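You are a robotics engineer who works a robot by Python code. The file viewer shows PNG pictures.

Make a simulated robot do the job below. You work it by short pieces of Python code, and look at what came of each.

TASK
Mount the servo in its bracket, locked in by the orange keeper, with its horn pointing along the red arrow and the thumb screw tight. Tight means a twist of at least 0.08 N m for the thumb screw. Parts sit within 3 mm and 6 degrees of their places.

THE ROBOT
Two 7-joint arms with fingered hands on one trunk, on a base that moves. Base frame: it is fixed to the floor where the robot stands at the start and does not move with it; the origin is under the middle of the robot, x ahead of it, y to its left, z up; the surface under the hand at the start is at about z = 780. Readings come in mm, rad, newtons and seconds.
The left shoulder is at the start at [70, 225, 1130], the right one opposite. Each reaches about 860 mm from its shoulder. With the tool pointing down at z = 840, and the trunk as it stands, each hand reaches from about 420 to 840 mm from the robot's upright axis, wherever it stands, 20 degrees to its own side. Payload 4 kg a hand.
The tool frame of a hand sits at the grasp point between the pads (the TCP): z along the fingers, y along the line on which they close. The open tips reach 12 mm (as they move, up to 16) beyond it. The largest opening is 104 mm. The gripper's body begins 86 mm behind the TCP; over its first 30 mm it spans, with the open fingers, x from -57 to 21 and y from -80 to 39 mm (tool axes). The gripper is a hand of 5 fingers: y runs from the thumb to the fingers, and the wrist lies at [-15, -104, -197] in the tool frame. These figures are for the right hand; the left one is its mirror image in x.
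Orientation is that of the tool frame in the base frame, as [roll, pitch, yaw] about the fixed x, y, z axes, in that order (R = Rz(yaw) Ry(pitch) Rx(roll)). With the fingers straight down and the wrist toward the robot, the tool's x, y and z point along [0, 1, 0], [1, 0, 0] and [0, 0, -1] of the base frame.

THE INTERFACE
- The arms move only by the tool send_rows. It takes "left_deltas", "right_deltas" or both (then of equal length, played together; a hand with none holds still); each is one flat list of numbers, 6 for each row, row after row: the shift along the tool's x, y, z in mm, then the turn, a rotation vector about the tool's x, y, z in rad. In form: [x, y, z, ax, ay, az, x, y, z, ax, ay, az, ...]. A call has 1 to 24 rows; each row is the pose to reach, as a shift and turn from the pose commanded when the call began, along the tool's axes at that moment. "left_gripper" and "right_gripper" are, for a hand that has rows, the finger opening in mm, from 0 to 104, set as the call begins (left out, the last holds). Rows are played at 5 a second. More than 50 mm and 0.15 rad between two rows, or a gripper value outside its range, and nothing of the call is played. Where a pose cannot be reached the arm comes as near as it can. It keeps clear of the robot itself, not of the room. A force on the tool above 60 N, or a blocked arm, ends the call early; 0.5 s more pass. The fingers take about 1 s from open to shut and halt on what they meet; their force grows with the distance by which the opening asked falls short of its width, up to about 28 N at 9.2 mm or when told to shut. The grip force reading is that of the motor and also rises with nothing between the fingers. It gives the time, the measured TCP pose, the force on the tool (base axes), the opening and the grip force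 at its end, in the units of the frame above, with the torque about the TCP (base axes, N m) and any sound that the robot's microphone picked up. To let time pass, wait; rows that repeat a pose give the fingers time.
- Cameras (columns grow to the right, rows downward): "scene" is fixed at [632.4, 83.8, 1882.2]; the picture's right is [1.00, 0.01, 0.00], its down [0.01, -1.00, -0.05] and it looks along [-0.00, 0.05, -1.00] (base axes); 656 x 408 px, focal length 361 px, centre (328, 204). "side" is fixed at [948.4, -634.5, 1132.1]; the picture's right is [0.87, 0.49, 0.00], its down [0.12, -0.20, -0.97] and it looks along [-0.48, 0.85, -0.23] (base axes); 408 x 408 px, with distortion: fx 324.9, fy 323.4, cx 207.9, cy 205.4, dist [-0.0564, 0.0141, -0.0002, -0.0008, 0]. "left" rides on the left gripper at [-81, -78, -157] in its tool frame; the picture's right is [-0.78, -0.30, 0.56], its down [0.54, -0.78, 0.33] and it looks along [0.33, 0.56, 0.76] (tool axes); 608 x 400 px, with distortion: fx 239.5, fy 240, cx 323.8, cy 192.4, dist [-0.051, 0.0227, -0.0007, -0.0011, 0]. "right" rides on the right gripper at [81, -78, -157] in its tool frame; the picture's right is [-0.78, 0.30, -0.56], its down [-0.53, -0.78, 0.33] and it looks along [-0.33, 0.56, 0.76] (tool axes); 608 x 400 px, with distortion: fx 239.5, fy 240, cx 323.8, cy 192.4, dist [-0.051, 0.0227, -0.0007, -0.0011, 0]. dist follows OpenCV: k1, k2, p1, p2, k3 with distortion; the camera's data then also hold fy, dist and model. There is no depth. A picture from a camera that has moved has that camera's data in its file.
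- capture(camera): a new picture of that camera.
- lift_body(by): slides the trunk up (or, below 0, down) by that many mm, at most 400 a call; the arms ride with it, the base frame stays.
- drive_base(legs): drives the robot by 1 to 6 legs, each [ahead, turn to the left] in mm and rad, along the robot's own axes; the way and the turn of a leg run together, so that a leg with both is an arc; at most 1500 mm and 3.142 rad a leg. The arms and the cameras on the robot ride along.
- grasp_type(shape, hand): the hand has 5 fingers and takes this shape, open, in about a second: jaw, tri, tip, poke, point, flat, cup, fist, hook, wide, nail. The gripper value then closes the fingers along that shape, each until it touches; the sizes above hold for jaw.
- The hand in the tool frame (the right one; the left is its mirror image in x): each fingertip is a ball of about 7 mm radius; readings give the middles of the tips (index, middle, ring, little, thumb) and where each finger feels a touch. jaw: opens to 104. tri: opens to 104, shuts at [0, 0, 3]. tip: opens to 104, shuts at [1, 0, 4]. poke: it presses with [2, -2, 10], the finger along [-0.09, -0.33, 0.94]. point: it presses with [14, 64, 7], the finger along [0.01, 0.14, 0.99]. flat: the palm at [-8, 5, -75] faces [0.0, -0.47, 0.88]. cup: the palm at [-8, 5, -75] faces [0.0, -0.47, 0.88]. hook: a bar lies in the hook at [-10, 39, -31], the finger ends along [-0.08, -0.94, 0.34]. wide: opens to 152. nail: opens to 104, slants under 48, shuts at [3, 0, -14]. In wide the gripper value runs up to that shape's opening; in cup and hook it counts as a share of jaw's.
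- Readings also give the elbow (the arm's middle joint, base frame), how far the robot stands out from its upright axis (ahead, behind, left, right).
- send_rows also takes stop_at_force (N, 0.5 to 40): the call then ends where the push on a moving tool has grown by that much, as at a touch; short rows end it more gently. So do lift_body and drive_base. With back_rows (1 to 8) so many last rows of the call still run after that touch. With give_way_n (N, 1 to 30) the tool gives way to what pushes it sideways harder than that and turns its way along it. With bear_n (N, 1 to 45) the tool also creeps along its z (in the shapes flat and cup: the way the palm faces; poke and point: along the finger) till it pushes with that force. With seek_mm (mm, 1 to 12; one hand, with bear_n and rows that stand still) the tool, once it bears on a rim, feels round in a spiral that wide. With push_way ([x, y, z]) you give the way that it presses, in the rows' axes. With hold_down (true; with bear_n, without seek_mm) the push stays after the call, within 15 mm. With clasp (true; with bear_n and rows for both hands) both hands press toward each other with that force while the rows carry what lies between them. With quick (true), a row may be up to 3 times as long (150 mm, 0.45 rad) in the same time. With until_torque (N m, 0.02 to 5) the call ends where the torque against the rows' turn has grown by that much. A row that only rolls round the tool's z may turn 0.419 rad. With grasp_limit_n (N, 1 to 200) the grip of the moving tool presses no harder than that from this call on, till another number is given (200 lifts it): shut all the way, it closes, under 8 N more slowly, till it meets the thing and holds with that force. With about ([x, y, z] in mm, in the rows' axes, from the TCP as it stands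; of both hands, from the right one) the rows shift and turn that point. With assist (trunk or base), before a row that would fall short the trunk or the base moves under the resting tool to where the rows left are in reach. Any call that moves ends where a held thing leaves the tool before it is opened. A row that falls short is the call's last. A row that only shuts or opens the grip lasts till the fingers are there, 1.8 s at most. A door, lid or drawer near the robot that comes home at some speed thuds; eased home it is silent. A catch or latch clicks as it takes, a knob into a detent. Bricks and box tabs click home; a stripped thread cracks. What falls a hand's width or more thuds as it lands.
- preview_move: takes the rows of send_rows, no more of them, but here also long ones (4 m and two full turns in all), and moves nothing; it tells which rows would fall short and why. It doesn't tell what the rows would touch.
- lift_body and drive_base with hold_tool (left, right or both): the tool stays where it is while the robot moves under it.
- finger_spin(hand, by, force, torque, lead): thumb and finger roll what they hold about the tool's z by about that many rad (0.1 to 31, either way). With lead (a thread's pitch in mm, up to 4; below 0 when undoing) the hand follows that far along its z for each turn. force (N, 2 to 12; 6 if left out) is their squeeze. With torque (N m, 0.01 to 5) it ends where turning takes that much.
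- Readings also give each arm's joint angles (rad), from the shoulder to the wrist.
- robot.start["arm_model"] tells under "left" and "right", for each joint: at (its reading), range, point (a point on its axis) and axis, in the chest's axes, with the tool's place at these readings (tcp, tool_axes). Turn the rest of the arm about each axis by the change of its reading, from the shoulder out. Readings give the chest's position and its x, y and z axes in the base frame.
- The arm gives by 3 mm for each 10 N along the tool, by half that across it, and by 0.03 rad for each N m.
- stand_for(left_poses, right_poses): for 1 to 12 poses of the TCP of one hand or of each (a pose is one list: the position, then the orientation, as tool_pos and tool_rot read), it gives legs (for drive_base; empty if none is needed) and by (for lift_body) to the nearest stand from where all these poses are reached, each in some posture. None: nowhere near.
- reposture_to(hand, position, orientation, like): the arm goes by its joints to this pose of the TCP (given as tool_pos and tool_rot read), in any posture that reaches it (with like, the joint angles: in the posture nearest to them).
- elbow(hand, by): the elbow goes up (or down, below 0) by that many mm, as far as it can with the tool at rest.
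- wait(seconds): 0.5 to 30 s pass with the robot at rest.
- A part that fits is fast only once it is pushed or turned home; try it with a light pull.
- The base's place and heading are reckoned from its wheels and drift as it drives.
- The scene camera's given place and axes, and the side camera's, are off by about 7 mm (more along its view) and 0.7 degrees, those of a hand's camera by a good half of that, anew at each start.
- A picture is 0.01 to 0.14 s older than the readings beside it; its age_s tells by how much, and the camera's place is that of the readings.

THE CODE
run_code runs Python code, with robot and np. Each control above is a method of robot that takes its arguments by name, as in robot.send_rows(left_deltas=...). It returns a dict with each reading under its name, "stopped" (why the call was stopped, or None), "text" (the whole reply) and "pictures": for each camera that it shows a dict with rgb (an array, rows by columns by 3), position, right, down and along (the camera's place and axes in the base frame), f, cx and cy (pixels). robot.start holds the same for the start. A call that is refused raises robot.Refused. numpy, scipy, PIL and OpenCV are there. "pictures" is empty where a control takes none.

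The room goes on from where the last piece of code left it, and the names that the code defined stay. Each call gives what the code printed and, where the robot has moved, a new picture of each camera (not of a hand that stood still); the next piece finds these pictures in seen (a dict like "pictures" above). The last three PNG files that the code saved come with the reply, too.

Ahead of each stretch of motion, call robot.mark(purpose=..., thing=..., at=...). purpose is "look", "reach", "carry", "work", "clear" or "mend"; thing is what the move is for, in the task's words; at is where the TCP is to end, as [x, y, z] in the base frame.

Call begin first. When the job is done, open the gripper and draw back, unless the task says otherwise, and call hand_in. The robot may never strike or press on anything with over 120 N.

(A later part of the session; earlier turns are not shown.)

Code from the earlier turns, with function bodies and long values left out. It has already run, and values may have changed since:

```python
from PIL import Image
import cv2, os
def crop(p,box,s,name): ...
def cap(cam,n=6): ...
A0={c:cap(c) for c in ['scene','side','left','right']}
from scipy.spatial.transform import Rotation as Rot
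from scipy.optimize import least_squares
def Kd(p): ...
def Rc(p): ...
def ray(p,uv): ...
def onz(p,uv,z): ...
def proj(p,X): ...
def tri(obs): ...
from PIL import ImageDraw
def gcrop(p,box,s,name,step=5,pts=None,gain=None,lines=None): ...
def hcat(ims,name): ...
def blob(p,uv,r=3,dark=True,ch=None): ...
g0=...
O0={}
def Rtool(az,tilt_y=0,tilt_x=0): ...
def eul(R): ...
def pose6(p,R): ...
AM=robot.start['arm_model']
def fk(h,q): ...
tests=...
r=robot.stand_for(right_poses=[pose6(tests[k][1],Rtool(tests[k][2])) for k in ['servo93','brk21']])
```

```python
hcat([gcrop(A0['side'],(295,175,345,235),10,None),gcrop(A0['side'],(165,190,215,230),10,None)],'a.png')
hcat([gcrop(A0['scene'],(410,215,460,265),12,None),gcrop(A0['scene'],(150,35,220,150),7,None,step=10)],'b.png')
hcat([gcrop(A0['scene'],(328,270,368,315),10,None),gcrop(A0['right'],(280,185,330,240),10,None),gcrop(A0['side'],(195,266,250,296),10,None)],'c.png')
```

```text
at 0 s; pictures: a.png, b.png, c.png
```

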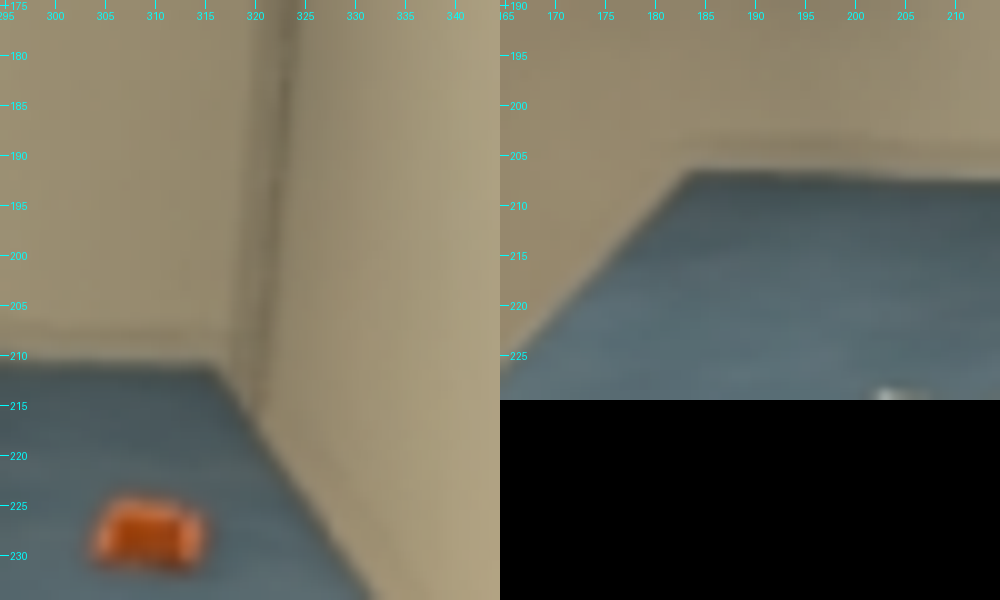

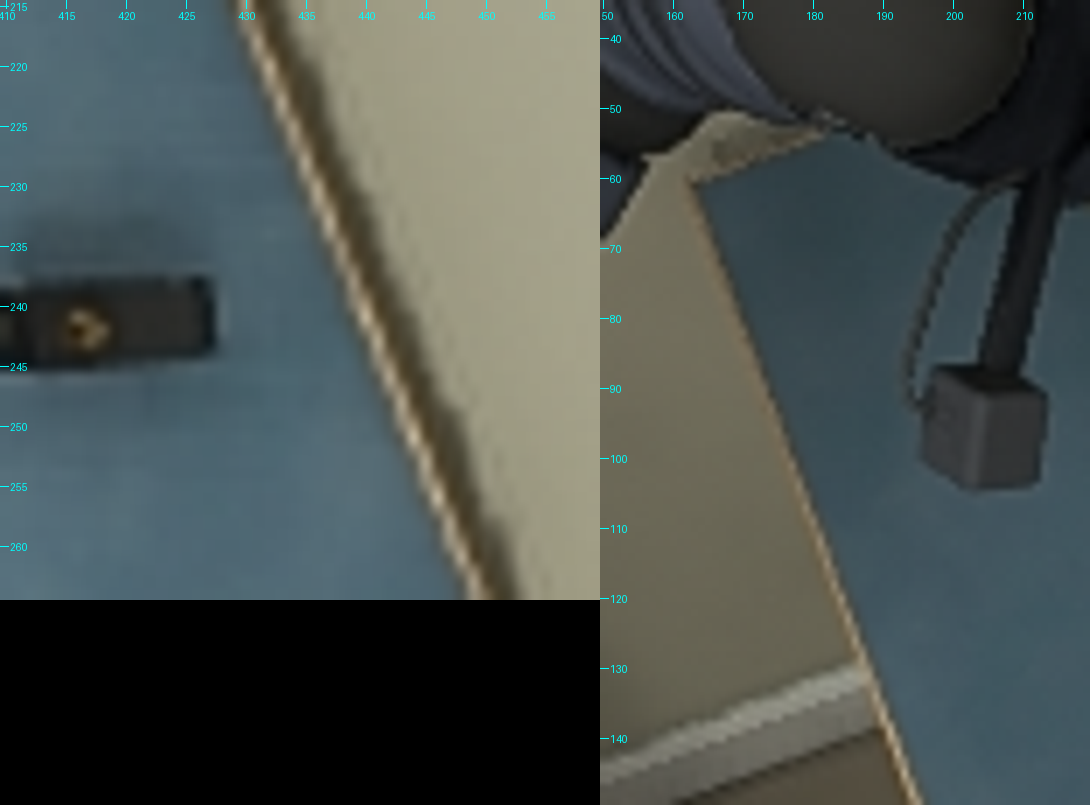

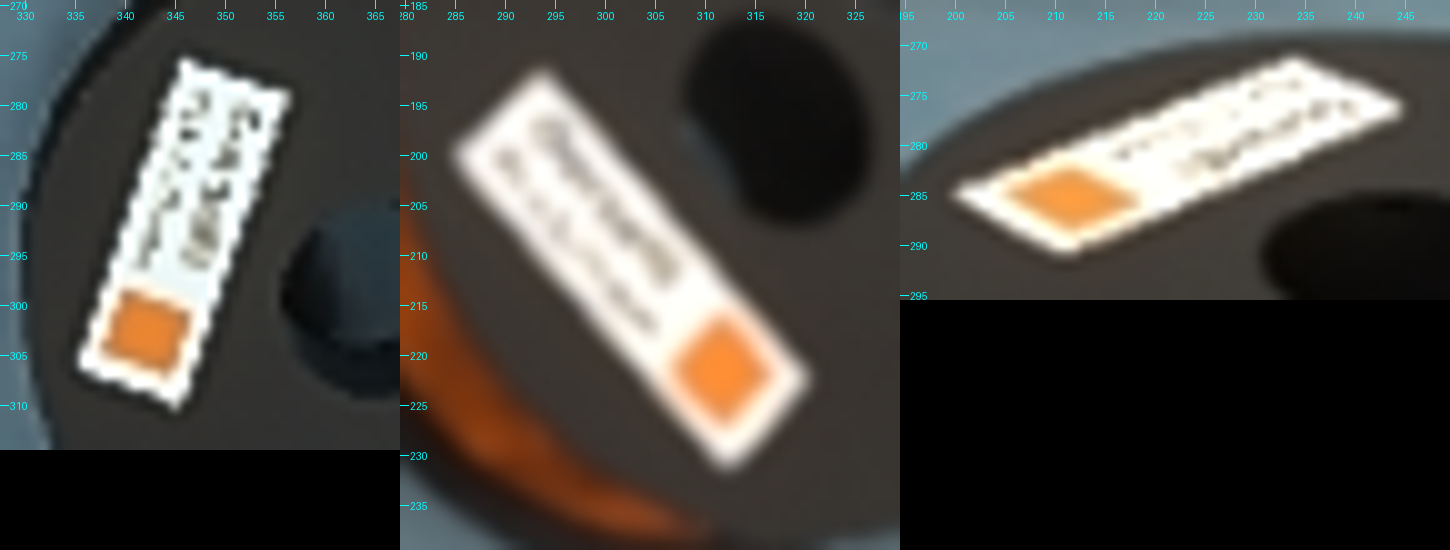

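```python
O0['scene','or']=np.array([342.1,302.8]);O0['right','or']=np.array([311.7,221.4]);O0['side','or']=np.array([211.6,285.2])
O0['scene','l1']=np.array([345.7,275.3]);O0['right','l1']=np.array([284.7,199.8]);O0['side','l1']=np.array([233.8,271.2])
O0['scene','l2']=np.array([356.5,278.8]);O0['right','l2']=np.array([293.6,191.4]);O0['side','l2']=np.array([245,276.4])
O0['scene','tc']=np.array([162,60.5]);O0['side','tc']=np.array([183.3,206.5])
CAL={c:np.zeros(6) for c in A0}
def corr(p,c,x=None):
    x=CAL[c] if x is None else x
    R=Rc(p); U,_,Vt=np.linalg.svd(R); R=U@Vt
    R2=R@Rot.from_rotvec(x[3:]).as_matrix(); q=dict(p); q['position']=np.array(p['position'])+R@x[:3]
    q['right'],q['down'],q['along']=R2.T; return q
names=sorted({k for c,k in O0}); cams=list(A0)
X0=np.array([tri([(A0[c],O0[c,k]) for c in A0 if (c,k) in O0])[0] for k in names])
sig={'scene':[4,4,7]+[.008]*3,'side':[4,4,7]+[.008]*3,'left':[2.5,2.5,4]+[.005]*3,'right':[2.5,2.5,4]+[.005]*3}
def res(x):
    cs={c:corr(A0[c],c,x[6*i:6*i+6]) for i,c in enumerate(cams)}; X=dict(zip(names,x[24:].reshape(-1,3))); r=[]
    for (c,k),uv in O0.items(): r+=list((proj(cs[c],X[k])[0]-uv)/(.25 if k in 'ABCD' or k=='or' else .5))
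    for i,c in enumerate(cams): r+=list(x[6*i:6*i+6]/sig[c])
    r+=[(X[k][2]-X['A'][2])/.2 for k in 'BCD']+[(X[k][2]-X['or'][2])/.2 for k in ['l1','l2']]+[(X['tc'][2]-780)/5]
    return np.array(r)
s=least_squares(res,np.r_[np.zeros(24),X0.ravel()],x_scale='jac'); print(s.cost)
for i,c in enumerate(cams): CAL[c]=s.x[6*i:6*i+6]; print(c,CAL[c][:3],np.degrees(CAL[c][3:]))
L0=dict(zip(names,s.x[24:].reshape(-1,3)))
for k in names: print(k,L0[k])
C0={c:corr(A0[c],c) for c in cams}
sc=C0['scene']
for n,uv in dict(back1=(430,215),back2=(450.5,264),front1=(162,60.5),front2=(289,402),left2=(329,0.5),gap=(474,329)).items(): print(n,onz(sc,uv,780))
print('board',np.degrees(np.arctan2(*(L0['B']-L0['C'])[1::-1])),np.degrees(np.arctan2(*(L0['A']-L0['D'])[1::-1])),np.linalg.norm(L0['A']-L0['B']),np.linalg.norm(L0['C']-L0['B']))
for uv in [(339,287.3),(359.3,289.3),(337,304),(357.5,307.7),(335,291.8),(362.5,296.8)]:
    v=ray(C0['side'],uv); o=C0['side']['position']; n=np.array([-np.sin(.05),np.cos(.05),0]); t=((L0['shaft']-10*n-o)@n)/(v@n); print(uv,o+t*v)
```

```text
7.495073317467078
scene [1.17 1.25 8.12] [-0.37  0.29  0.29]
side [ 0.74 -1.65  0.31] [-0.06 -0.17 -0.08]
left [ 0.37  2.74 -0.62] [-0.2   0.07  0.13]
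right [ 2.46 -1.56 -0.87] [0.1  0.21 0.14]
A [425.76 193.41 789.16]
B [512.77 226.9  789.19]
C [566.69  86.65 789.14]
D [479.66  53.3  789.11]
horn [602.22 450.75 787.48]
keep [718.11 489.08 797.41]
l1 [688.64 -70.8  844.45]
l2 [718.61 -80.95 844.44]
or [ 678.73 -147.51  844.45]
screw [474.6  -57.88 808.14]
shaft [894.37  22.39 828.31]
tc [125.41 577.09 776.92]
back1 [947.95 100.74 780.  ]
back2 [1008.01  -46.78  780.  ]
front1 [126.81 575.79 780.  ]
front2 [ 524.08 -452.03  780.  ]
left2 [641.24 767.87 780.  ]
gap [1075.52 -239.77  780.  ]
board 111.03051445222738 111.04390267678625 93.23539193110216 150.25934333345393
(339, 287.3) [885.47  11.93 819.7 ]
(359.3, 289.3) [923.25  13.82 823.89]
(337, 304) [885.4   11.93 781.65]
(357.5, 307.7) [924.51  13.89 783.19]
(335, 291.8) [878.88  11.6  808.02]
(362.5, 296.8) [930.81  14.2  809.15]
at 0 s; pictures: none, as the robot has not moved
```

```python
ang=np.radians(21.04); U=np.array([np.cos(ang),np.sin(ang),0]); V=np.array([-np.sin(ang),np.cos(ang),0]); Z=np.array([0,0,1.])
BC=np.mean([L0[k] for k in 'ABCD'],0); BC[2]=0; print(BC)
def toB(X): d=np.array(X)-BC; return np.array([d@U,d@V,d[2]])
def frB(b): return BC+b[0]*U+b[1]*V+b[2]*Z
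Lc=lambda x,y:(485+x/8-.5,120+y/8-.5); Rr=lambda x,y:(45+x/10-.5,190+y/10-.5); Sd=lambda x,y:(175+x/14-.5,222+y/14-.5)
pairs={'pocket deck-end far':[('left',Lc(638,457)),('right',Rr(718,312))],
'deck edge far':[('left',Lc(668,410)),('right',Rr(785,300))],
'slot-end far outer':[('left',Lc(322,668)),('right',Rr(245,157))],
'slot-end far inner':[('left',Lc(438,728)),('right',Rr(190,277))],
'slot-end near inner':[('left',Lc(508,765)),('right',Rr(155,350))],
'slot-end near outer':[('left',Lc(635,828)),('right',Rr(100,470))],
'rail far slot-end outer':[('left',Lc(382,595)),('right',Rr(368,160))],
'rail near slot-end outer':[('left',Lc(712,755)),('right',Rr(232,482))],
'rail far deck-end outer':[('left',Lc(598,352)),('right',Rr(818,224))],
'deck far end':[('left',Lc(812,135)),('right',Rr(1190,290)),('side',Sd(533,318))],
'deck near end':[('right',Rr(1120,572)),('side',Sd(308,300))],
'pocket slot-end far corner(inner)':[('left',Lc(492,660)),('right',Rr(352,300))],
'pocket slot-end near corner(inner)':[('left',Lc(570,702)),('right',Rr(302,372))],
'arrow tip':[('left',Lc(978,897)),('right',Rr(320,792))]}
for k,o in pairs.items():
    X,e=tri([(C0[c],np.array(uv)) for c,uv in o]); print(k,toB(X),np.round(e,1).tolist())
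def ortho(p,z,org,ex,ey,xr,yr,s=10,gain=None,step=10):
    xs=np.arange(xr[0],xr[1],1/s); ys=np.arange(yr[1],yr[0],-1/s); gx,gy=np.meshgrid(xs,ys)
    o=np.array(org,float).copy(); 
    if z is not None: o[2]=z
    X=o+gx[...,None]*ex+gy[...,None]*ey
    c=(X-p['position'])@Rc(p); x=c[...,0]/c[...,2]; y=c[...,1]/c[...,2]; K,d=Kd(p); r2=x*x+y*y; k=1+d[0]*r2+d[1]*r2*r2
    xd=x*k+2*d[2]*x*y+d[3]*(r2+2*x*x); yd=y*k+d[2]*(r2+2*y*y)+2*d[3]*x*y
    a=cv2.remap(p['rgb'],(K[0,0]*xd+K[0,2]).astype(np.float32),(K[1,1]*yd+K[1,2]).astype(np.float32),cv2.INTER_CUBIC)
    if gain: a=(255*(a/255.)**gain).astype(np.uint8)
    im=Image.fromarray(a); dr=ImageDraw.Draw(im)
    if step:
      for x in range(int(np.ceil(xr[0]/step))*step,int(xr[1])+1,step):
        dr.text(((x-xr[0])*s+2,2),str(x),fill='cyan')
        for y in range(int(np.ceil(yr[0]/step))*step,int(yr[1])+1,step):
            px,py=(x-xr[0])*s,(yr[1]-y)*s; dr.line([px-3,py,px+3,py],fill='cyan'); dr.line([px,py-3,px,py+3],fill='cyan')
      for y in range(int(np.ceil(yr[0]/step))*step,int(yr[1])+1,step): dr.text((2,(yr[1]-y)*s),str(y),fill='cyan')
    return im
hcat([ortho(C0[c],820,BC,U,V,(-25,30),(-65,70),8,gain=2) for c in ['left','right','scene']],'a.png')
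EX=np.array([1.,0,0]);EY=np.array([0,1.,0])
hcat([ortho(C0[c],785,L0['keep'],EX,EY,(-35,35),(-20,65),8) for c in ['left','scene']],'b.png')
hcat([ortho(C0[c],787,L0['horn'],EX,EY,(-20,40),(-20,50),8) for c in ['left','scene']],'c.png')
```

```text
[496.22 140.07   0.  ]
pocket deck-end far [ 18.43   1.75 822.26] [[0.0, 0.0], [0.0, -0.0]]
deck edge far [ 20.15  -6.   825.79] [[-0.4, -0.3], [-0.2, 0.3]]
slot-end far outer [ 31.45  57.83 824.72] [[0.0, 0.0], [0.0, -0.0]]
slot-end far inner [ 13.44  57.75 824.93] [[-0.1, -0.1], [-0.1, 0.1]]
slot-end near inner [  3.02  57.84 824.89] [[-0.1, -0.1], [-0.1, 0.1]]
slot-end near outer [-14.    57.59 825.57] [[-0.3, -0.3], [-0.3, 0.3]]
rail far slot-end outer [ 31.57  44.08 831.2 ] [[-0.1, -0.1], [-0.1, 0.1]]
rail near slot-end outer [-14.77  43.8  830.56] [[-0.2, -0.1], [-0.1, 0.2]]
rail far deck-end outer [ 31.69  -7.83 831.75] [[0.0, 0.0], [0.0, -0.0]]
deck far end [ 31.27 -58.15 823.52] [[-0.2, 0.1], [0.2, 0.4], [0.2, -0.1]]
deck near end [-14.39 -58.21 824.28] [[-0.0, -0.4], [-0.2, 0.0]]
pocket slot-end far corner(inner) [ 14.19  42.2  820.46] [[0.2, 0.1], [0.1, -0.2]]
pocket slot-end near corner(inner) [  2.59  43.53 822.92] [[0.0, 0.0], [0.0, -0.0]]
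arrow tip [-50.56  31.78 788.19] [[0.1, 0.1], [0.1, -0.1]]
at 0 s; pictures: a.png, b.png, c.png
```

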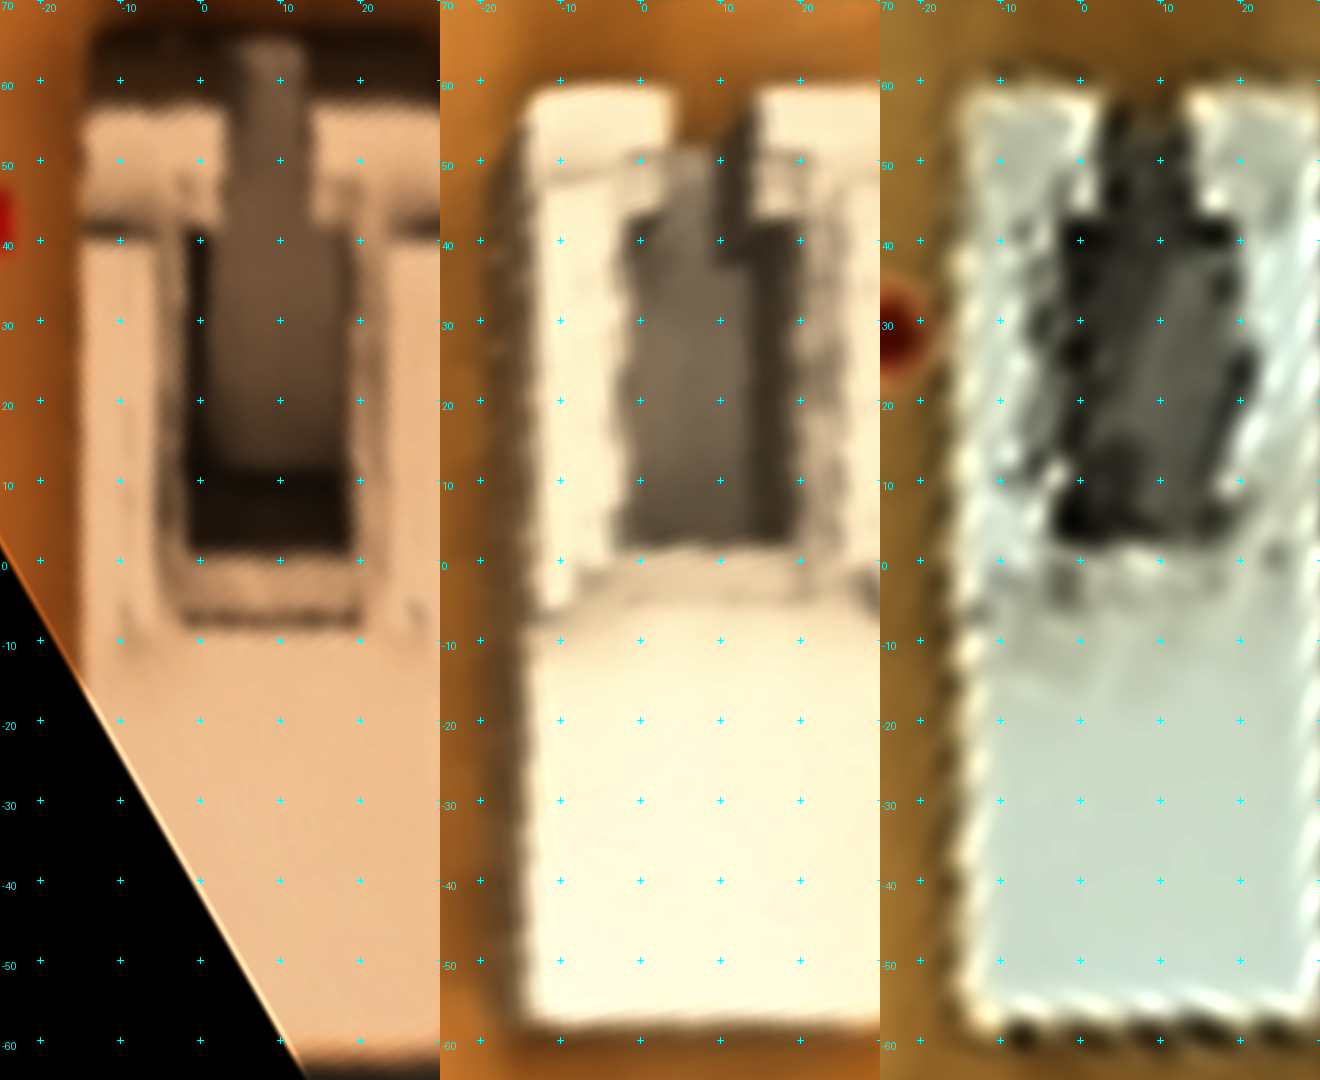

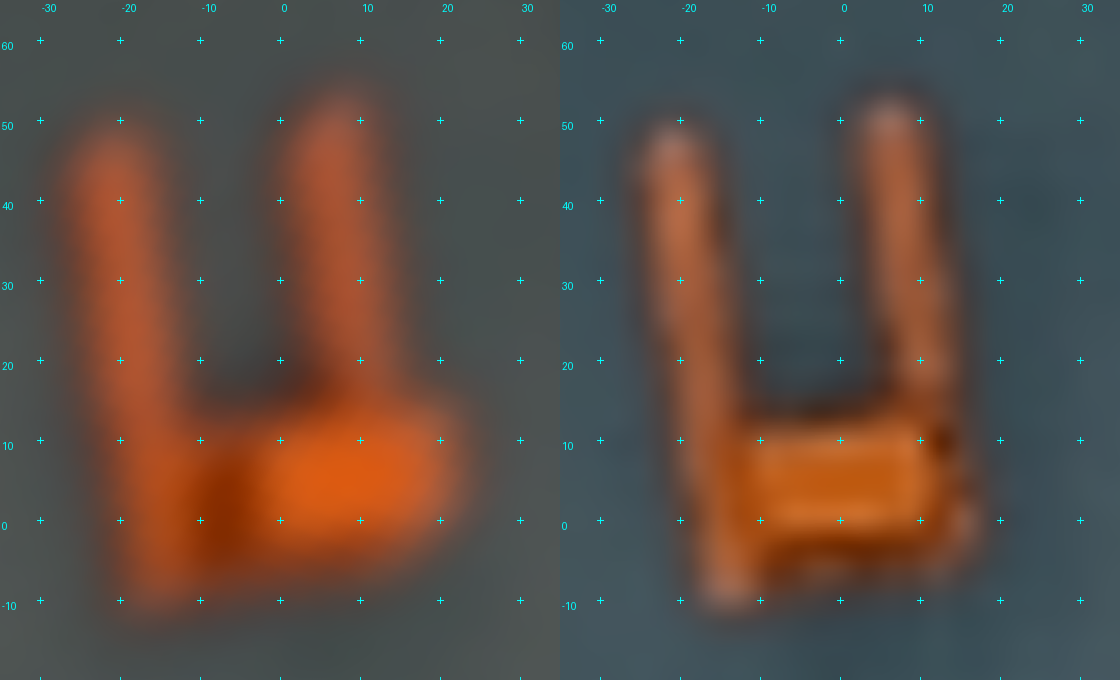

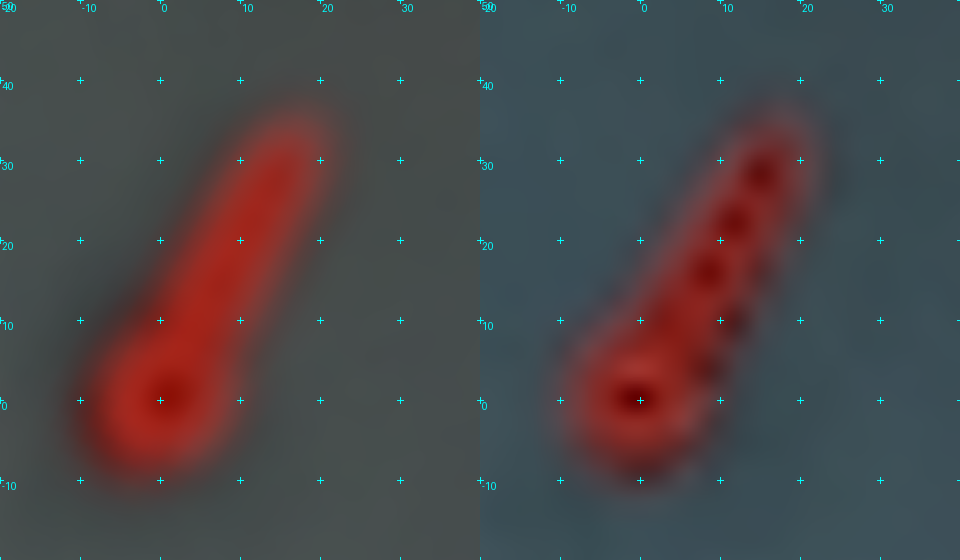

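```python
def rod(a,t):
    K=np.array([[0,-a[2],a[1]],[a[2],0,-a[0]],[-a[1],a[0],0]]); return np.eye(3)+np.sin(t)*K+(1-np.cos(t))*K@K
MM={h:dict(p=np.array(AM[h]['point']),a=np.array(AM[h]['axis'])/np.linalg.norm(AM[h]['axis'],axis=1)[:,None],q0=np.array(AM[h]['at']),lo=np.array(AM[h]['range'])[:,0],hi=np.array(AM[h]['range'])[:,1],tcp=np.array(AM[h]['tcp']),Rt=np.array(AM[h]['tool_axes']).T) for h in AM}
def fkj(h,q):
    m=MM[h]; R=np.eye(3); t=np.zeros(3); P=np.zeros((7,3)); A=np.zeros((7,3))
    for i in range(7):
        p=m['p'][i]; P[i]=R@p+t; A[i]=R@m['a'][i]; Ri=rod(m['a'][i],q[i]-m['q0'][i]); t=R@(p-Ri@p)+t; R=R@Ri
    x=R@m['tcp']+t; J=np.vstack([np.cross(A,x-P).T/300,A.T]); return x,R@m['Rt'],P,J
def ik(h,p,R,q,it=40,gain=.02):
    m=MM[h]; q=np.array(q,float)
    for k in range(it):
        x,Rr_,P,J=fkj(h,q); e=np.r_[(p-x)/300,cv2.Rodrigues(R@Rr_.T)[0].ravel()]
        Ji=J.T@np.linalg.inv(J@J.T+1e-3*np.eye(6)); g=1/(q-m['lo']+.1)**2-1/(m['hi']-q+.1)**2
        dn=(np.eye(7)-np.linalg.pinv(J)@J)@g*gain; dn*=min(1,.1/(np.abs(dn).max()+1e-9))
        dq=Ji@e+(dn if k<it-4 else 0); dq*=min(1,.4/np.abs(dq).max()); q=np.clip(q+dq,m['lo'],m['hi'])
    x,Rr_,P,J=fkj(h,q); err=np.linalg.norm(p-x)+300*np.linalg.norm(cv2.Rodrigues(R@Rr_.T)[0])
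    return q,err,min((q-m['lo']).min(),(m['hi']-q).min()),P
def Rz(d): return Rot.from_euler('z',d,degrees=True).as_matrix()
def frT(u,v,z): return u*U+v*V+z*Z
def chk(h,p,R,st,q=None):
    c=frT(st[0],st[1],1130+st[3]); Rb=Rz(21+st[2]); q,err,mg,P=ik(h,Rb.T@(p-c),Rb.T@R,MM[h]['q0'] if q is None else q)
    return q,err,mg,P,P@Rb.T+c
PS={'R1':('right',np.array([905,23,820.]),Rtool(93.5)),'R1t':('right',np.array([905,23,820.]),Rtool(93.5,-20)),'R2':('right',frB([8.4,22,842]),Rtool(21)),'R2t':('right',frB([8.4,22,842]),Rtool(21,-20)),
'L1':('left',np.array([718,489,797.]),Rtool(7)),'L2':('left',frB([8.4,-55,840]),Rtool(21)),'L3':('left',np.array([602,451,792.]),Rtool(-28)),'L4':('left',frB([8.4,32,848]),Rtool(111)),
'R3':('right',np.array([474.6,-58,808]),Rtool(60)),'R4':('right',frB([8.4,32,862]),Rtool(60))}
print(Rtool(93.5,-20))
for st in [(280,-105,-21,0),(250,-95,0,0),(220,-85,10,0),(220,-85,0,-80),(150,-60,0,0),(150,-60,0,100),(130,-50,10,100),(190,-70,0,100)]:
    print(st)
    for k,(h,p,R) in PS.items():
        q,err,mg,P,Pw=chk(h,p,R,st); print('  ',k,'err %.0f mg %.2f'%(err,mg),q,'elb',P[3].round(),'wr',P[5].round(),'elb v %.0f'%(Pw[3]@V))
```

```text
34. -136.] elb v 371
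   L2 err 0 mg 0.06 [ 1.68 -0.08 -2.03  2.45  0.93 -1.74  2.6 ] elb [396. 180.  28.] wr [167.   8. -93.] elb v 85
   L3 err 0 mg 0.63 [ 0.3   1.1  -0.44  1.89  1.38 -1.02 -0.45] elb [ 133.  515. -144.] wr [ 416.  389. -141.] elb v 420
   L4 err 73 mg 0.00 [ 2.57 -0.4  -2.38  2.22  2.52 -0.79  3.  ] elb [244.  83. 243.] wr [277. -15. -50.] elb v -12
   R3 err 573 mg 0.00 [ 0.85  1.38 -2.22  2.51 -2.86  1.48 -1.88] elb [ 120. -546.  -60.] wr [ 125. -282. -223.] elb v -642
   R4 err 0 mg 0.12 [ 1.63  0.04 -1.9   2.39 -2.42  1.43 -1.32] elb [ 400. -220.   14.] wr [200.   2. -71.] elb v -315
(220, -85, 10, 0)
   R1 err 378 mg 0.00 [ 0.91  0.82 -0.74  1.19 -1.56  1.3  -3.  ] elb [ 264. -458. -131.] wr [ 572. -427. -107.] elb v -490
   R1t err 331 mg 0.00 [ 1.13  1.11 -1.31  1.59 -1.57  0.74 -3.  ] elb [ 221. -512.  -65.] wr [ 504. -392. -109.] elb v -551
   R2 err 0 mg 0.16 [ 1.81 -0.09 -2.06  2.35 -2.08  1.61 -0.46] elb [ 390. -179.   69.] wr [202.  10. -91.] elb v -194
   R2t err 0 mg 0.16 [ 1.8  -0.24 -2.02  2.12 -1.78  1.73 -0.73] elb [ 380. -130.   65.] wr [214.  77. -97.] elb v -147
   L1 err 0 mg 0.93 [ 0.91  0.53 -0.87  1.35  0.85 -1.08  0.17] elb [ 307.  380. -170.] wr [ 576.  227. -136.] elb v 342
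   L2 err 0 mg 0.23 [ 1.6  -0.09 -1.94  2.28  0.84 -1.68  2.27] elb [397. 178.   4.] wr [194. -36. -93.] elb v 159
   L3 err 0 mg 0.86 [ 0.71  0.8  -0.77  1.65  1.31 -1.13 -0.49] elb [ 238.  451. -172.] wr [ 505.  296. -141.] elb v 400
   L4 err 61 mg 0.00 [ 2.43 -0.4  -2.32  2.    2.35 -1.    3.  ] elb [275.  82. 216.] wr [302. -70. -53.] elb v 44
   R3 err 1252 mg 0.00 [-1.15  2.38 -1.57  2.51 -2.86  2.01 -0.2 ] elb [ 276. -467.   92.] wr [  -7. -446.  -35.] elb v -497
   R4 err 0 mg 0.03 [ 1.63  0.27 -1.93  2.48 -2.45  1.46 -1.3 ] elb [ 393. -296.   13.] wr [225. -47. -71.] elb v -308
(220, -85, 0, -80)
   R1 err 368 mg 0.00 [ 1.21  0.58 -0.89  1.04 -1.56  1.42 -3.  ] elb [ 341. -393.  -89.] wr [ 637. -321.  -27.] elb v -478
   R1t err 329 mg 0.00 [ 1.31  0.84 -1.26  1.47 -1.57  0.97 -3.  ] elb [ 299. -457.  -56.] wr [ 564. -298.  -29.] elb v -542
   R2 err 0 mg 0.21 [ 2.04 -0.11 -1.83  2.3  -1.86  1.51 -0.7 ] elb [ 362. -169.  144.] wr [197.  45. -11.] elb v -254
   R2t err 0 mg 0.11 [ 2.03 -0.29 -1.81  2.07 -1.64  1.71 -0.96] elb [ 350. -111.  133.] wr [197. 113. -17.] elb v -197
   L1 err 0 mg 0.78 [ 0.9   0.84 -0.75  1.61  0.95 -1.23  0.29] elb [ 260.  461. -132.] wr [528. 324. -56.] elb v 376
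   L2 err 0 mg 0.08 [ 1.99  0.01 -1.84  2.43  1.22 -1.57  2.45] elb [374. 210. 129.] wr [197.  -2. -13.] elb v 125
   L3 err 0 mg 0.64 [ 0.6   1.1  -0.53  1.87  1.44 -1.18 -0.35] elb [ 173.  514. -122.] wr [446. 379. -61.] elb v 429
   L4 err 0 mg 0.03 [ 2.65 -0.32 -2.3   2.16  2.52 -1.08  2.97] elb [228. 107. 265.] wr [287. -35.  -5.] elb v 22
   R3 err 552 mg 0.00 [ 0.77  2.57 -1.31  2.51 -2.04  0.25 -2.86] elb [-111. -421.  195.] wr [ 137. -452.   11.] elb v -506
   R4 err 0 mg 0.12 [ 1.84  0.18 -1.71  2.4  -2.12  1.33 -1.47] elb [ 387. -265.   85.] wr [230.  -8.   9.] elb v -350
(150, -60, 0, 0)
   R1 err 574 mg 0.00 [ 1.39  0.21 -0.94  0.03 -1.51  1.35 -3.  ] elb [ 393. -277.  -47.] wr [ 690. -347. -107.] elb v -337
   R1t err 489 mg 0.00 [ 1.19  0.53 -1.03  0.83 -1.56  1.02 -3.  ] elb [ 346. -377.  -99.] wr [ 653. -330. -102.] elb v -437
   R2 err 0 mg 0.32 [ 1.73  0.06 -2.01  2.2  -2.24  1.52 -0.88] elb [ 398. -228.   43.] wr [267.  20. -91.] elb v -289
   R2t err 0 mg 0.23 [ 1.78 -0.17 -2.02  1.99 -1.96  1.66 -1.06] elb [ 387. -153.   58.] wr [267.  88. -97.] elb v -213
   L1 err 0 mg 0.95 [ 0.91  0.58 -0.77  1.2   0.84 -1.06  0.13] elb [ 303.  393. -163.] wr [ 598.  299. -136.] elb v 333
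   L2 err 0 mg 0.34 [ 1.59  0.1  -1.92  2.17  0.84 -1.63  2.17] elb [400. 238.   1.] wr [267. -27. -93.] elb v 177
   L3 err 0 mg 0.90 [ 0.68  0.84 -0.68  1.55  1.31 -1.11 -0.49] elb [ 227.  463. -167.] wr [ 516.  354. -141.] elb v 403
   L4 err 6 mg 0.00 [ 2.28 -0.39 -2.47  1.87  2.31 -1.11  3.  ] elb [308.  88. 184.] wr [357. -60. -85.] elb v 28
   R3 err 151 mg 0.00 [ 0.08  1.31 -0.81  2.51 -2.74  1.02 -2.42] elb [  92. -540.  -98.] wr [ 234. -272. -163.] elb v -600
   R4 err 0 mg 0.25 [ 1.49  0.38 -1.76  2.26 -2.41  1.27 -1.78] elb [ 382. -329.  -30.] wr [300. -33. -71.] elb v -390
(150, -60, 0, 100)
   R1 err 600 mg 0.00 [ 1.22  0.21 -0.97  0.23 -1.49  1.24 -3.  ] elb [ 380. -277. -100.] wr [ 680. -300. -179.] elb v -337
   R1t err 665 mg 0.00 [ 1.18  0.27 -0.85  0.19 -1.5   0.97 -3.  ] elb [ 373. -298. -109.] wr [ 665. -352. -201.] elb v -359
   R2 err 0 mg 0.35 [ 1.45  0.05 -2.14  2.04 -2.52  1.51 -0.88] elb [ 396. -226.  -52.] wr [ 267.   20. -191.] elb v -286
   R2t err 0 mg 0.25 [ 1.44 -0.16 -2.13  1.84 -2.26  1.71 -1.09] elb [ 389. -157.  -51.] wr [ 267.   88. -197.] elb v -217
   L1 err 0 mg 0.88 [ 0.81  0.47 -0.75  0.98  0.8  -0.84  0.02] elb [ 296.  363. -197.] wr [ 598.  299. -236.] elb v 303
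   L2 err 0 mg 0.22 [ 0.42  0.16 -1.23  2.02 -0.17 -1.79  1.19] elb [ 209.  259. -298.] wr [ 267.  -27. -193.] elb v 199
   L3 err 0 mg 1.05 [ 0.56  0.73 -0.68  1.36  1.27 -0.96 -0.67] elb [ 219.  436. -206.] wr [ 516.  354. -241.] elb v 376
   L4 err 97 mg 0.00 [ 1.23  0.12 -1.81  1.74  1.27 -2.01  3.  ] elb [ 379.  244. -115.] wr [ 357.  -58. -184.] elb v 184
   R3 err 0 mg 0.05 [-0.45  0.85 -0.43  2.43 -2.81  0.94 -2.93] elb [ -11. -468. -209.] wr [ 201. -242. -225.] elb v -528
   R4 err 0 mg 0.17 [ 1.29  0.36 -1.92  2.13 -2.69  1.16 -1.74] elb [ 371. -325.  -93.] wr [ 300.  -33. -171.] elb v -385
(130, -50, 10, 100)
   R1 err 559 mg 0.00 [ 1.1   0.53 -0.88  0.43 -1.49  1.24 -3.  ] elb [ 336. -379. -122.] wr [ 630. -450. -191.] elb v -365
   R1t err 618 mg 0.00 [ 1.04  0.56 -0.76  0.46 -1.55  0.98 -3.  ] elb [ 326. -388. -132.] wr [ 617. -469. -201.] elb v -376
   R2 err 0 mg 0.31 [ 1.47  0.26 -2.18  2.14 -2.55  1.54 -0.81] elb [ 390. -294.  -45.] wr [ 285.  -40. -191.] elb v -272
   R2t err 0 mg 0.34 [ 1.52  0.01 -2.2   1.95 -2.21  1.67 -0.96] elb [ 399. -213.  -29.] wr [ 297.   27. -197.] elb v -191
   L1 err 0 mg 0.35 [ 1.06  0.06 -0.81  0.38  0.92 -0.71 -0.3 ] elb [ 365.  230. -149.] wr [ 659.  177. -236.] elb v 240
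   L2 err 0 mg 0.31 [ 0.68  0.04 -1.45  1.84  0.06 -1.7   1.33] elb [ 281.  218. -254.] wr [ 276.  -86. -193.] elb v 213
   L3 err 0 mg 0.84 [ 0.8   0.44 -0.84  1.06  1.27 -0.99 -0.78] elb [ 298.  351. -202.] wr [ 588.  246. -241.] elb v 348
   L4 err 30 mg 0.00 [ 1.26 -0.12 -1.84  1.5   1.24 -1.98  3.  ] elb [ 378.  166. -105.] wr [ 359. -134. -185.] elb v 179
   R3 err 0 mg 0.02 [-0.77  0.89 -0.14  2.45 -2.84  0.8  -2.84] elb [ -61. -481. -164.] wr [ 174. -286. -225.] elb v -534
   R4 err 0 mg 0.11 [ 1.23  0.61 -1.87  2.22 -2.75  1.19 -1.75] elb [ 333. -399. -100.] wr [ 308.  -97. -171.] elb v -385
(190, -70, 0, 100)
   R1 err 572 mg 0.00 [ 1.17  0.27 -0.91  0.22 -1.51  1.23 -3.  ] elb [ 371. -298. -115.] wr [ 665. -342. -207.] elb v -368
   R1t err 492 mg 0.00 [ 1.    0.57 -1.07  0.95 -1.57  0.84 -3.  ] elb [ 316. -390. -148.] wr [ 614. -321. -202.] elb v -460
   R2 err 0 mg 0.36 [ 1.43 -0.04 -2.16  2.09 -2.5   1.6  -0.77] elb [ 394. -196.  -57.] wr [ 227.   30. -191.] elb v -266
   R2t err 0 mg 0.17 [ 1.42 -0.23 -2.13  1.88 -2.22  1.78 -0.99] elb [ 382. -133.  -59.] wr [ 227.   98. -197.] elb v -204
   L1 err 0 mg 0.99 [ 0.69  0.59 -0.74  1.22  0.77 -0.88  0.12] elb [ 261.  397. -207.] wr [ 558.  309. -236.] elb v 327
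   L2 err 0 mg 0.29 [ 0.03  0.05 -1.03  2.12 -0.5  -1.72  0.87] elb [  91.  226. -330.] wr [ 227.  -17. -193.] elb v 156
   L3 err 0 mg 1.00 [ 0.44  0.83 -0.64  1.52  1.28 -0.93 -0.62] elb [ 184.  460. -202.] wr [ 476.  364. -241.] elb v 390
   L4 err 238 mg 0.00 [ 0.87  0.15 -1.48  1.93  0.9  -2.01  3.  ] elb [ 323.  253. -211.] wr [ 306.  -53. -161.] elb v 183
   R3 err 35 mg 0.00 [-0.64  0.78 -0.39  2.49 -2.86  0.93 -2.98] elb [ -58. -451. -204.] wr [ 161. -232. -224.] elb v -521
   R4 err 0 mg 0.13 [ 1.38  0.24 -2.06  2.2  -2.73  1.23 -1.52] elb [ 387. -288.  -70.] wr [ 260.  -23. -171.] elb v -358
at 0 s; pictures: none, as the robot has not moved
```

```python
for h in ['left','right']:
    x,R,P,J=fkj(h,np.zeros(7)); print(h,x,R,P,J[3:].T,sep='\n')
import time
```

```text
left
[  34.62  209.94 -860.4 ]
[[ 0.   0.8 -0.6]
 [ 1.  -0.   0. ]
 [ 0.  -0.6 -0.8]]
[[  69.8   154.8     0.1 ]
 [  69.79  224.8     0.1 ]
 [  69.82  224.83  -98.98]
 [  89.83  224.84 -329.89]
 [  69.8   224.94 -429.08]
 [  69.85  224.91 -639.93]
 [  69.8   224.97 -694.99]]
[[ 0. -1. -0.]
 [ 1. -0.  0.]
 [-0. -0.  1.]
 [ 0. -1. -0.]
 [-0. -0.  1.]
 [-0. -1. -0.]
 [-0. -0.  1.]]
right
[  34.6  -210.01 -860.36]
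[[ 0.   0.8 -0.6]
 [ 1.   0.   0. ]
 [ 0.  -0.6 -0.8]]
[[  69.8  -155.2     0.1 ]
 [  69.71 -225.2     0.11]
 [  69.8  -225.19  -98.85]
 [  89.82 -225.08 -329.9 ]
 [  69.82 -225.08 -429.1 ]
 [  69.81 -225.06 -639.94]
 [  69.86 -225.09 -695.  ]]
[[ 0. -1. -0.]
 [-1.  0. -0.]
 [ 0.  0. -1.]
 [-0. -1. -0.]
 [ 0.  0. -1.]
 [-0. -1. -0.]
 [ 0.  0. -1.]]
at 0 s; pictures: none, as the robot has not moved
```

```python
_x,R0L,_P,_=fkj('left',np.zeros(7)); W0=R0L.T@(_P[5]-_x); print(W0)
def Ry_(t): return np.array([[np.cos(t),0,np.sin(t)],[0,1,0],[-np.sin(t),0,np.cos(t)]])
SW=np.radians(np.arange(-180,180,5)); LO=MM['left']['lo']; HI=MM['left']['hi']; MY=np.diag([1,-1,1.]); MX=np.diag([-1,1,1.])
def aik(h,p,R,flip=False):
    if h=='right': p=MY@p; R=MY@R@MX
    S=np.array([69.8,225,0]); w=p+R@W0; d=w-S; D=np.linalg.norm(d)
    a=np.array([20,0,-330.]); b=np.array([-20,0,-310.]); la,lb=np.linalg.norm(a),np.linalg.norm(b)
    c=(D*D-la*la-lb*lb)/(2*la*lb)
    if abs(c)>1: return None
    q4=np.arccos(c)+np.arctan2(20,330)+np.arctan2(20,310); R4=Ry_(-q4); w0=(a+R4@b)/D; n=d/D
    e1=np.array([0,1.,0]); B0=np.array([w0,e1,np.cross(w0,e1)]).T
    f1=np.cross(-Z,n)*-1; f1/=np.linalg.norm(f1); f2=np.cross(n,f1)
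    y=np.cos(SW)[:,None]*f1+np.sin(SW)[:,None]*f2; B=np.stack([np.tile(n,(len(SW),1)),y,np.cross(n,y)],2); Rs=B@B0.T
    e=Rot.from_matrix(Rs).as_euler('YXZ'); q1=-e[:,0];q2=e[:,1];q3=e[:,2]
    Rw=np.transpose(Rs@R4,(0,2,1))@R@R0L.T; e=Rot.from_matrix(Rw).as_euler('ZYZ'); q5,q6,q7=e[:,0],-e[:,1],e[:,2]
    wr=lambda t:(t+np.pi)%(2*np.pi)-np.pi
    if flip: q5,q6,q7=wr(q5+np.pi),-q6,wr(q7+np.pi)
    Q=np.stack([q1,q2,q3,np.full_like(q1,q4),q5,q6,q7],1); mg=np.minimum(Q-LO,HI-Q); mg[:,3]=min(HI[3]-q4,q4-.25)
    E=S+Rs@a
    if h=='right': E=E@MY; w=MY@w
    return Q,mg.min(1),E,w
def best(h,p,R,st,flip=False):
    c=frT(st[0],st[1],1130+st[3]); Rb=Rz(21+st[2]); r=aik(h,Rb.T@(p-c),Rb.T@R,flip)
    if r is None: return -1,None,None,None
    Q,mg,E,w=r; Ew=E@Rb.T+c
    mg=np.minimum(mg,(Ew[:,2]-870)/100); mg=np.minimum(mg,(420-Ew@V)/100); mg=np.minimum(mg,(np.maximum(np.abs(E[:,1])-230,E[:,0]-220))/100)
    mg=np.minimum(mg,(max(w[0]-200,abs(w[1])-300))/200)
    i=mg.argmax(); return mg[i],Q[i],E[i],w
print(best(*PS['L1'],(150,-60,0,100)))
import itertools, warnings; warnings.simplefilter('ignore')
t0=time.time(); TAB={}
for st in itertools.product([60,100,140,180,220,260],[-300,-225,-150,-100,-50,0],[-21,-10,0,10,20],[-50,50,150]):
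    TAB[st]={k:best(*v,st)[0] for k,v in PS.items()}
print(time.time()-t0)
def top(keys,n=8):
    print(keys)
    for st in sorted(TAB,key=lambda s:-min(TAB[s][k] for k in keys))[:n]: print('  ',st,{k:round(float(v),2) for k,v in TAB[st].items()})
top(['R1t','R2t','L1','L2','L3','L4','R3','R4']); top(['R1t','L1']); top(['R1','L1']); top(['R2t','L2','L3','L4','R3','R4']); top(['R2','L2','L3','L4','R3','R4']);top(['L4'])
```

```text
[  15.01 -104.5  -197.3 ]
(np.float64(0.7353442046193037), array([ 0.72,  0.36, -0.45,  0.99,  0.63, -0.94, -0.12]), array([ 289.27,  333.11, -222.36]), array([ 597.74,  298.96, -235.7 ]))
8.357477188110352
['R1t', 'R2t', 'L1', 'L2', 'L3', 'L4', 'R3', 'R4']
   (180, -50, -10, 150) {'R1': -1.0, 'R1t': 0.23, 'R2': 0.16, 'R2t': 0.1, 'L1': 0.97, 'L2': 0.2, 'L3': 0.89, 'L4': 0.27, 'R3': 0.06, 'R4': 0.37}
   (140, -100, -10, 50) {'R1': -1.0, 'R1t': 0.3, 'R2': 0.31, 'R2t': 0.11, 'L1': 0.96, 'L2': 0.21, 'L3': 0.79, 'L4': 0.15, 'R3': 0.06, 'R4': 0.51}
   (140, -50, -10, 50) {'R1': -1.0, 'R1t': 0.2, 'R2': 0.36, 'R2t': 0.2, 'L1': 0.95, 'L2': 0.33, 'L3': 0.65, 'L4': 0.16, 'R3': 0.05, 'R4': 0.44}
   (140, -150, 0, 150) {'R1': -1.0, 'R1t': 0.36, 'R2': 0.37, 'R2t': 0.15, 'L1': 0.24, 'L2': 0.39, 'L3': 0.73, 'L4': 0.04, 'R3': 0.05, 'R4': 0.55}
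   (140, -100, 0, 150) {'R1': -1.0, 'R1t': 0.32, 'R2': 0.39, 'R2t': 0.22, 'L1': 0.4, 'L2': 0.39, 'L3': 0.85, 'L4': 0.03, 'R3': 0.05, 'R4': 0.55}
   (180, -100, -10, 150) {'R1': -1.0, 'R1t': 0.33, 'R2': 0.12, 'R2t': 0.06, 'L1': 0.91, 'L2': 0.16, 'L3': 0.99, 'L4': 0.27, 'R3': 0.01, 'R4': 0.32}
   (140, -50, 0, 150) {'R1': -1.0, 'R1t': 0.21, 'R2': 0.39, 'R2t': 0.3, 'L1': 0.48, 'L2': 0.39, 'L3': 0.88, 'L4': 0.01, 'R3': 0.05, 'R4': 0.49}
   (180, 0, 0, 150) {'R1': -1.0, 'R1t': 0.52, 'R2': 0.19, 'R2t': 0.19, 'L1': 0.8, 'L2': 0.19, 'L3': 0.77, 'L4': 0.1, 'R3': 0.01, 'R4': 0.31}
['R1t', 'L1']
   (220, -150, 0, 50) {'R1': 0.82, 'R1t': 1.09, 'R2': -0.01, 'R2t': -0.01, 'L1': 1.09, 'L2': -0.01, 'L3': 0.86, 'L4': 0.28, 'R3': -0.35, 'R4': 0.15}
   (260, -150, 0, 150) {'R1': 0.82, 'R1t': 1.09, 'R2': -0.21, 'R2t': -0.21, 'L1': 1.06, 'L2': -0.21, 'L3': 1.01, 'L4': 0.23, 'R3': -0.55, 'R4': -0.05}
   (260, -100, 0, 150) {'R1': 0.78, 'R1t': 1.12, 'R2': -0.21, 'R2t': -0.21, 'L1': 1.02, 'L2': -0.21, 'L3': 0.92, 'L4': 0.23, 'R3': -0.49, 'R4': -0.05}
   (180, -150, 0, -50) {'R1': 0.68, 'R1t': 1.07, 'R2': 0.19, 'R2t': 0.05, 'L1': 0.99, 'L2': 0.0, 'L3': 0.67, 'L4': 0.1, 'R3': -0.3, 'R4': 0.35}
   (220, -225, 0, -50) {'R1': 0.9, 'R1t': 0.99, 'R2': -0.01, 'R2t': -0.18, 'L1': 1.11, 'L2': -0.25, 'L3': 0.97, 'L4': 0.05, 'R3': -0.35, 'R4': 0.15}
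   (220, -225, 0, 50) {'R1': 0.82, 'R1t': 0.96, 'R2': -0.01, 'R2t': -0.13, 'L1': 0.96, 'L2': -0.09, 'L3': 1.06, 'L4': 0.16, 'R3': -0.35, 'R4': 0.15}
   (180, -100, 0, 50) {'R1': 0.46, 'R1t': 0.95, 'R2': 0.19, 'R2t': 0.15, 'L1': 0.99, 'L2': 0.19, 'L3': 0.78, 'L4': 0.17, 'R3': -0.15, 'R4': 0.32}
   (260, -100, 10, 150) {'R1': 0.98, 'R1t': 0.99, 'R2': -0.17, 'R2t': -0.11, 'L1': 0.94, 'L2': -0.21, 'L3': 0.91, 'L4': 0.2, 'R3': -0.43, 'R4': -0.06}
['R1', 'L1']
   (260, -150, 10, 50) {'R1': 1.02, 'R1t': 0.75, 'R2': -0.13, 'R2t': -0.07, 'L1': 1.04, 'L2': -0.17, 'L3': 0.82, 'L4': 0.24, 'R3': -0.67, 'R4': -0.01}
   (260, -225, 10, 50) {'R1': 1.02, 'R1t': 0.76, 'R2': -0.07, 'R2t': -0.09, 'L1': 0.98, 'L2': -0.11, 'L3': 1.08, 'L4': 0.17, 'R3': -0.62, 'R4': 0.05}
   (260, -225, 0, -50) {'R1': 1.0, 'R1t': 0.8, 'R2': -0.21, 'R2t': -0.23, 'L1': 0.98, 'L2': -0.35, 'L3': 0.83, 'L4': -0.07, 'R3': -0.55, 'R4': -0.05}
   (260, -150, 0, 50) {'R1': 1.06, 'R1t': 0.9, 'R2': -0.21, 'R2t': -0.21, 'L1': 0.96, 'L2': -0.21, 'L3': 0.78, 'L4': 0.2, 'R3': -0.55, 'R4': -0.05}
   (220, -150, 10, -50) {'R1': 0.97, 'R1t': 0.8, 'R2': 0.07, 'R2t': 0.1, 'L1': 0.96, 'L2': 0.02, 'L3': 0.59, 'L4': 0.11, 'R3': -0.49, 'R4': 0.18}
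   (260, -225, 0, 50) {'R1': 0.95, 'R1t': 0.92, 'R2': -0.21, 'R2t': -0.21, 'L1': 1.12, 'L2': -0.21, 'L3': 0.96, 'L4': 0.05, 'R3': -0.55, 'R4': -0.05}
   (260, -100, 10, 150) {'R1': 0.98, 'R1t': 0.99, 'R2': -0.17, 'R2t': -0.11, 'L1': 0.94, 'L2': -0.21, 'L3': 0.91, 'L4': 0.2, 'R3': -0.43, 'R4': -0.06}
   (260, -100, 10, 50) {'R1': 1.06, 'R1t': 0.77, 'R2': -0.17, 'R2t': -0.11, 'L1': 0.94, 'L2': -0.21, 'L3': 0.65, 'L4': 0.2, 'R3': -0.43, 'R4': -0.06}
['R2t', 'L2', 'L3', 'L4', 'R3', 'R4']
   (140, 0, -21, 150) {'R1': -1.0, 'R1t': -1.0, 'R2': 0.37, 'R2t': 0.24, 'L1': 0.97, 'L2': 0.4, 'L3': 0.86, 'L4': 0.24, 'R3': 0.44, 'R4': 0.61}
   (140, 0, -21, 50) {'R1': -1.0, 'R1t': -1.0, 'R2': 0.37, 'R2t': 0.22, 'L1': 0.72, 'L2': 0.34, 'L3': 0.47, 'L4': 0.27, 'R3': 0.2, 'R4': 0.5}
   (140, -100, -10, 150) {'R1': -1.0, 'R1t': -1.0, 'R2': 0.31, 'R2t': 0.17, 'L1': 0.68, 'L2': 0.35, 'L3': 1.0, 'L4': 0.16, 'R3': 0.21, 'R4': 0.52}
   (140, -50, -21, 150) {'R1': -1.0, 'R1t': -1.0, 'R2': 0.28, 'R2t': 0.15, 'L1': 0.94, 'L2': 0.36, 'L3': 0.92, 'L4': 0.27, 'R3': 0.42, 'R4': 0.5}
   (100, 0, -21, 50) {'R1': -1.0, 'R1t': -1.0, 'R2': 0.47, 'R2t': 0.24, 'L1': 0.89, 'L2': 0.41, 'L3': 0.58, 'L4': 0.15, 'R3': 0.31, 'R4': 0.6}
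   (100, -50, -21, 150) {'R1': -1.0, 'R1t': -1.0, 'R2': 0.35, 'R2t': 0.15, 'L1': 0.71, 'L2': 0.44, 'L3': 0.98, 'L4': 0.14, 'R3': 0.52, 'R4': 0.46}
   (140, -50, -10, 150) {'R1': -1.0, 'R1t': -1.0, 'R2': 0.36, 'R2t': 0.24, 'L1': 0.75, 'L2': 0.4, 'L3': 0.91, 'L4': 0.14, 'R3': 0.26, 'R4': 0.56}
   (100, 0, -21, -50) {'R1': -1.0, 'R1t': -1.0, 'R2': 0.45, 'R2t': 0.23, 'L1': 0.52, 'L2': 0.31, 'L3': 0.34, 'L4': 0.14, 'R3': 0.16, 'R4': 0.56}
['R2', 'L2', 'L3', 'L4', 'R3', 'R4']
   (140, -50, -21, 150) {'R1': -1.0, 'R1t': -1.0, 'R2': 0.28, 'R2t': 0.15, 'L1': 0.94, 'L2': 0.36, 'L3': 0.92, 'L4': 0.27, 'R3': 0.42, 'R4': 0.5}
   (140, 0, -21, 150) {'R1': -1.0, 'R1t': -1.0, 'R2': 0.37, 'R2t': 0.24, 'L1': 0.97, 'L2': 0.4, 'L3': 0.86, 'L4': 0.24, 'R3': 0.44, 'R4': 0.61}
   (140, 0, -21, 50) {'R1': -1.0, 'R1t': -1.0, 'R2': 0.37, 'R2t': 0.22, 'L1': 0.72, 'L2': 0.34, 'L3': 0.47, 'L4': 0.27, 'R3': 0.2, 'R4': 0.5}
   (140, -100, -21, 150) {'R1': -1.0, 'R1t': -1.0, 'R2': 0.19, 'R2t': 0.04, 'L1': 0.86, 'L2': 0.27, 'L3': 1.02, 'L4': 0.27, 'R3': 0.34, 'R4': 0.36}
   (180, 0, -21, 150) {'R1': -1.0, 'R1t': -1.0, 'R2': 0.18, 'R2t': 0.06, 'L1': 0.95, 'L2': 0.26, 'L3': 0.74, 'L4': 0.37, 'R3': 0.34, 'R4': 0.43}
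   (140, -50, -21, 50) {'R1': -1.0, 'R1t': -1.0, 'R2': 0.28, 'R2t': 0.12, 'L1': 0.94, 'L2': 0.2, 'L3': 0.64, 'L4': 0.29, 'R3': 0.17, 'R4': 0.48}
   (140, -100, -10, 150) {'R1': -1.0, 'R1t': -1.0, 'R2': 0.31, 'R2t': 0.17, 'L1': 0.68, 'L2': 0.35, 'L3': 1.0, 'L4': 0.16, 'R3': 0.21, 'R4': 0.52}
   (100, -50, -21, 50) {'R1': -1.0, 'R1t': -1.0, 'R2': 0.33, 'R2t': 0.13, 'L1': 0.98, 'L2': 0.27, 'L3': 0.74, 'L4': 0.16, 'R3': 0.29, 'R4': 0.46}
['L4']
   (220, 0, -21, 50) {'R1': -1.0, 'R1t': 0.5, 'R2': -0.01, 'R2t': -0.13, 'L1': 0.5, 'L2': 0.08, 'L3': 0.34, 'L4': 0.42, 'R3': 0.0, 'R4': 0.24}
   (220, -50, -10, 50) {'R1': 0.38, 'R1t': 0.91, 'R2': -0.04, 'R2t': -0.1, 'L1': 0.69, 'L2': 0.0, 'L3': 0.53, 'L4': 0.41, 'R3': -0.14, 'R4': 0.17}
   (60, -300, 20, -50) {'R1': -1.0, 'R1t': 0.75, 'R2': 0.34, 'R2t': 0.12, 'L1': -1.0, 'L2': 0.48, 'L3': -1.0, 'L4': 0.41, 'R3': 0.04, 'R4': 0.53}
   (60, -300, 20, 150) {'R1': -1.0, 'R1t': 0.11, 'R2': 0.3, 'R2t': 0.02, 'L1': -1.0, 'L2': 0.77, 'L3': -1.0, 'L4': 0.4, 'R3': 0.36, 'R4': 0.49}
   (180, -50, -21, 150) {'R1': -1.0, 'R1t': -1.0, 'R2': 0.09, 'R2t': -0.03, 'L1': 1.07, 'L2': 0.17, 'L3': 0.9, 'L4': 0.39, 'R3': 0.25, 'R4': 0.34}
   (180, 0, -21, 50) {'R1': -1.0, 'R1t': -1.0, 'R2': 0.18, 'R2t': 0.06, 'L1': 0.6, 'L2': 0.26, 'L3': 0.39, 'L4': 0.39, 'R3': 0.09, 'R4': 0.37}
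   (220, 0, -21, 150) {'R1': -1.0, 'R1t': -1.0, 'R2': -0.01, 'R2t': -0.13, 'L1': 0.89, 'L2': 0.08, 'L3': 0.67, 'L4': 0.38, 'R3': 0.15, 'R4': 0.24}
   (220, -50, -21, 150) {'R1': -1.0, 'R1t': 0.15, 'R2': -0.1, 'R2t': -0.22, 'L1': 0.95, 'L2': -0.01, 'L3': 0.79, 'L4': 0.38, 'R3': 0.06, 'R4': 0.15}
at 0 s; pictures: none, as the robot has not moved
```

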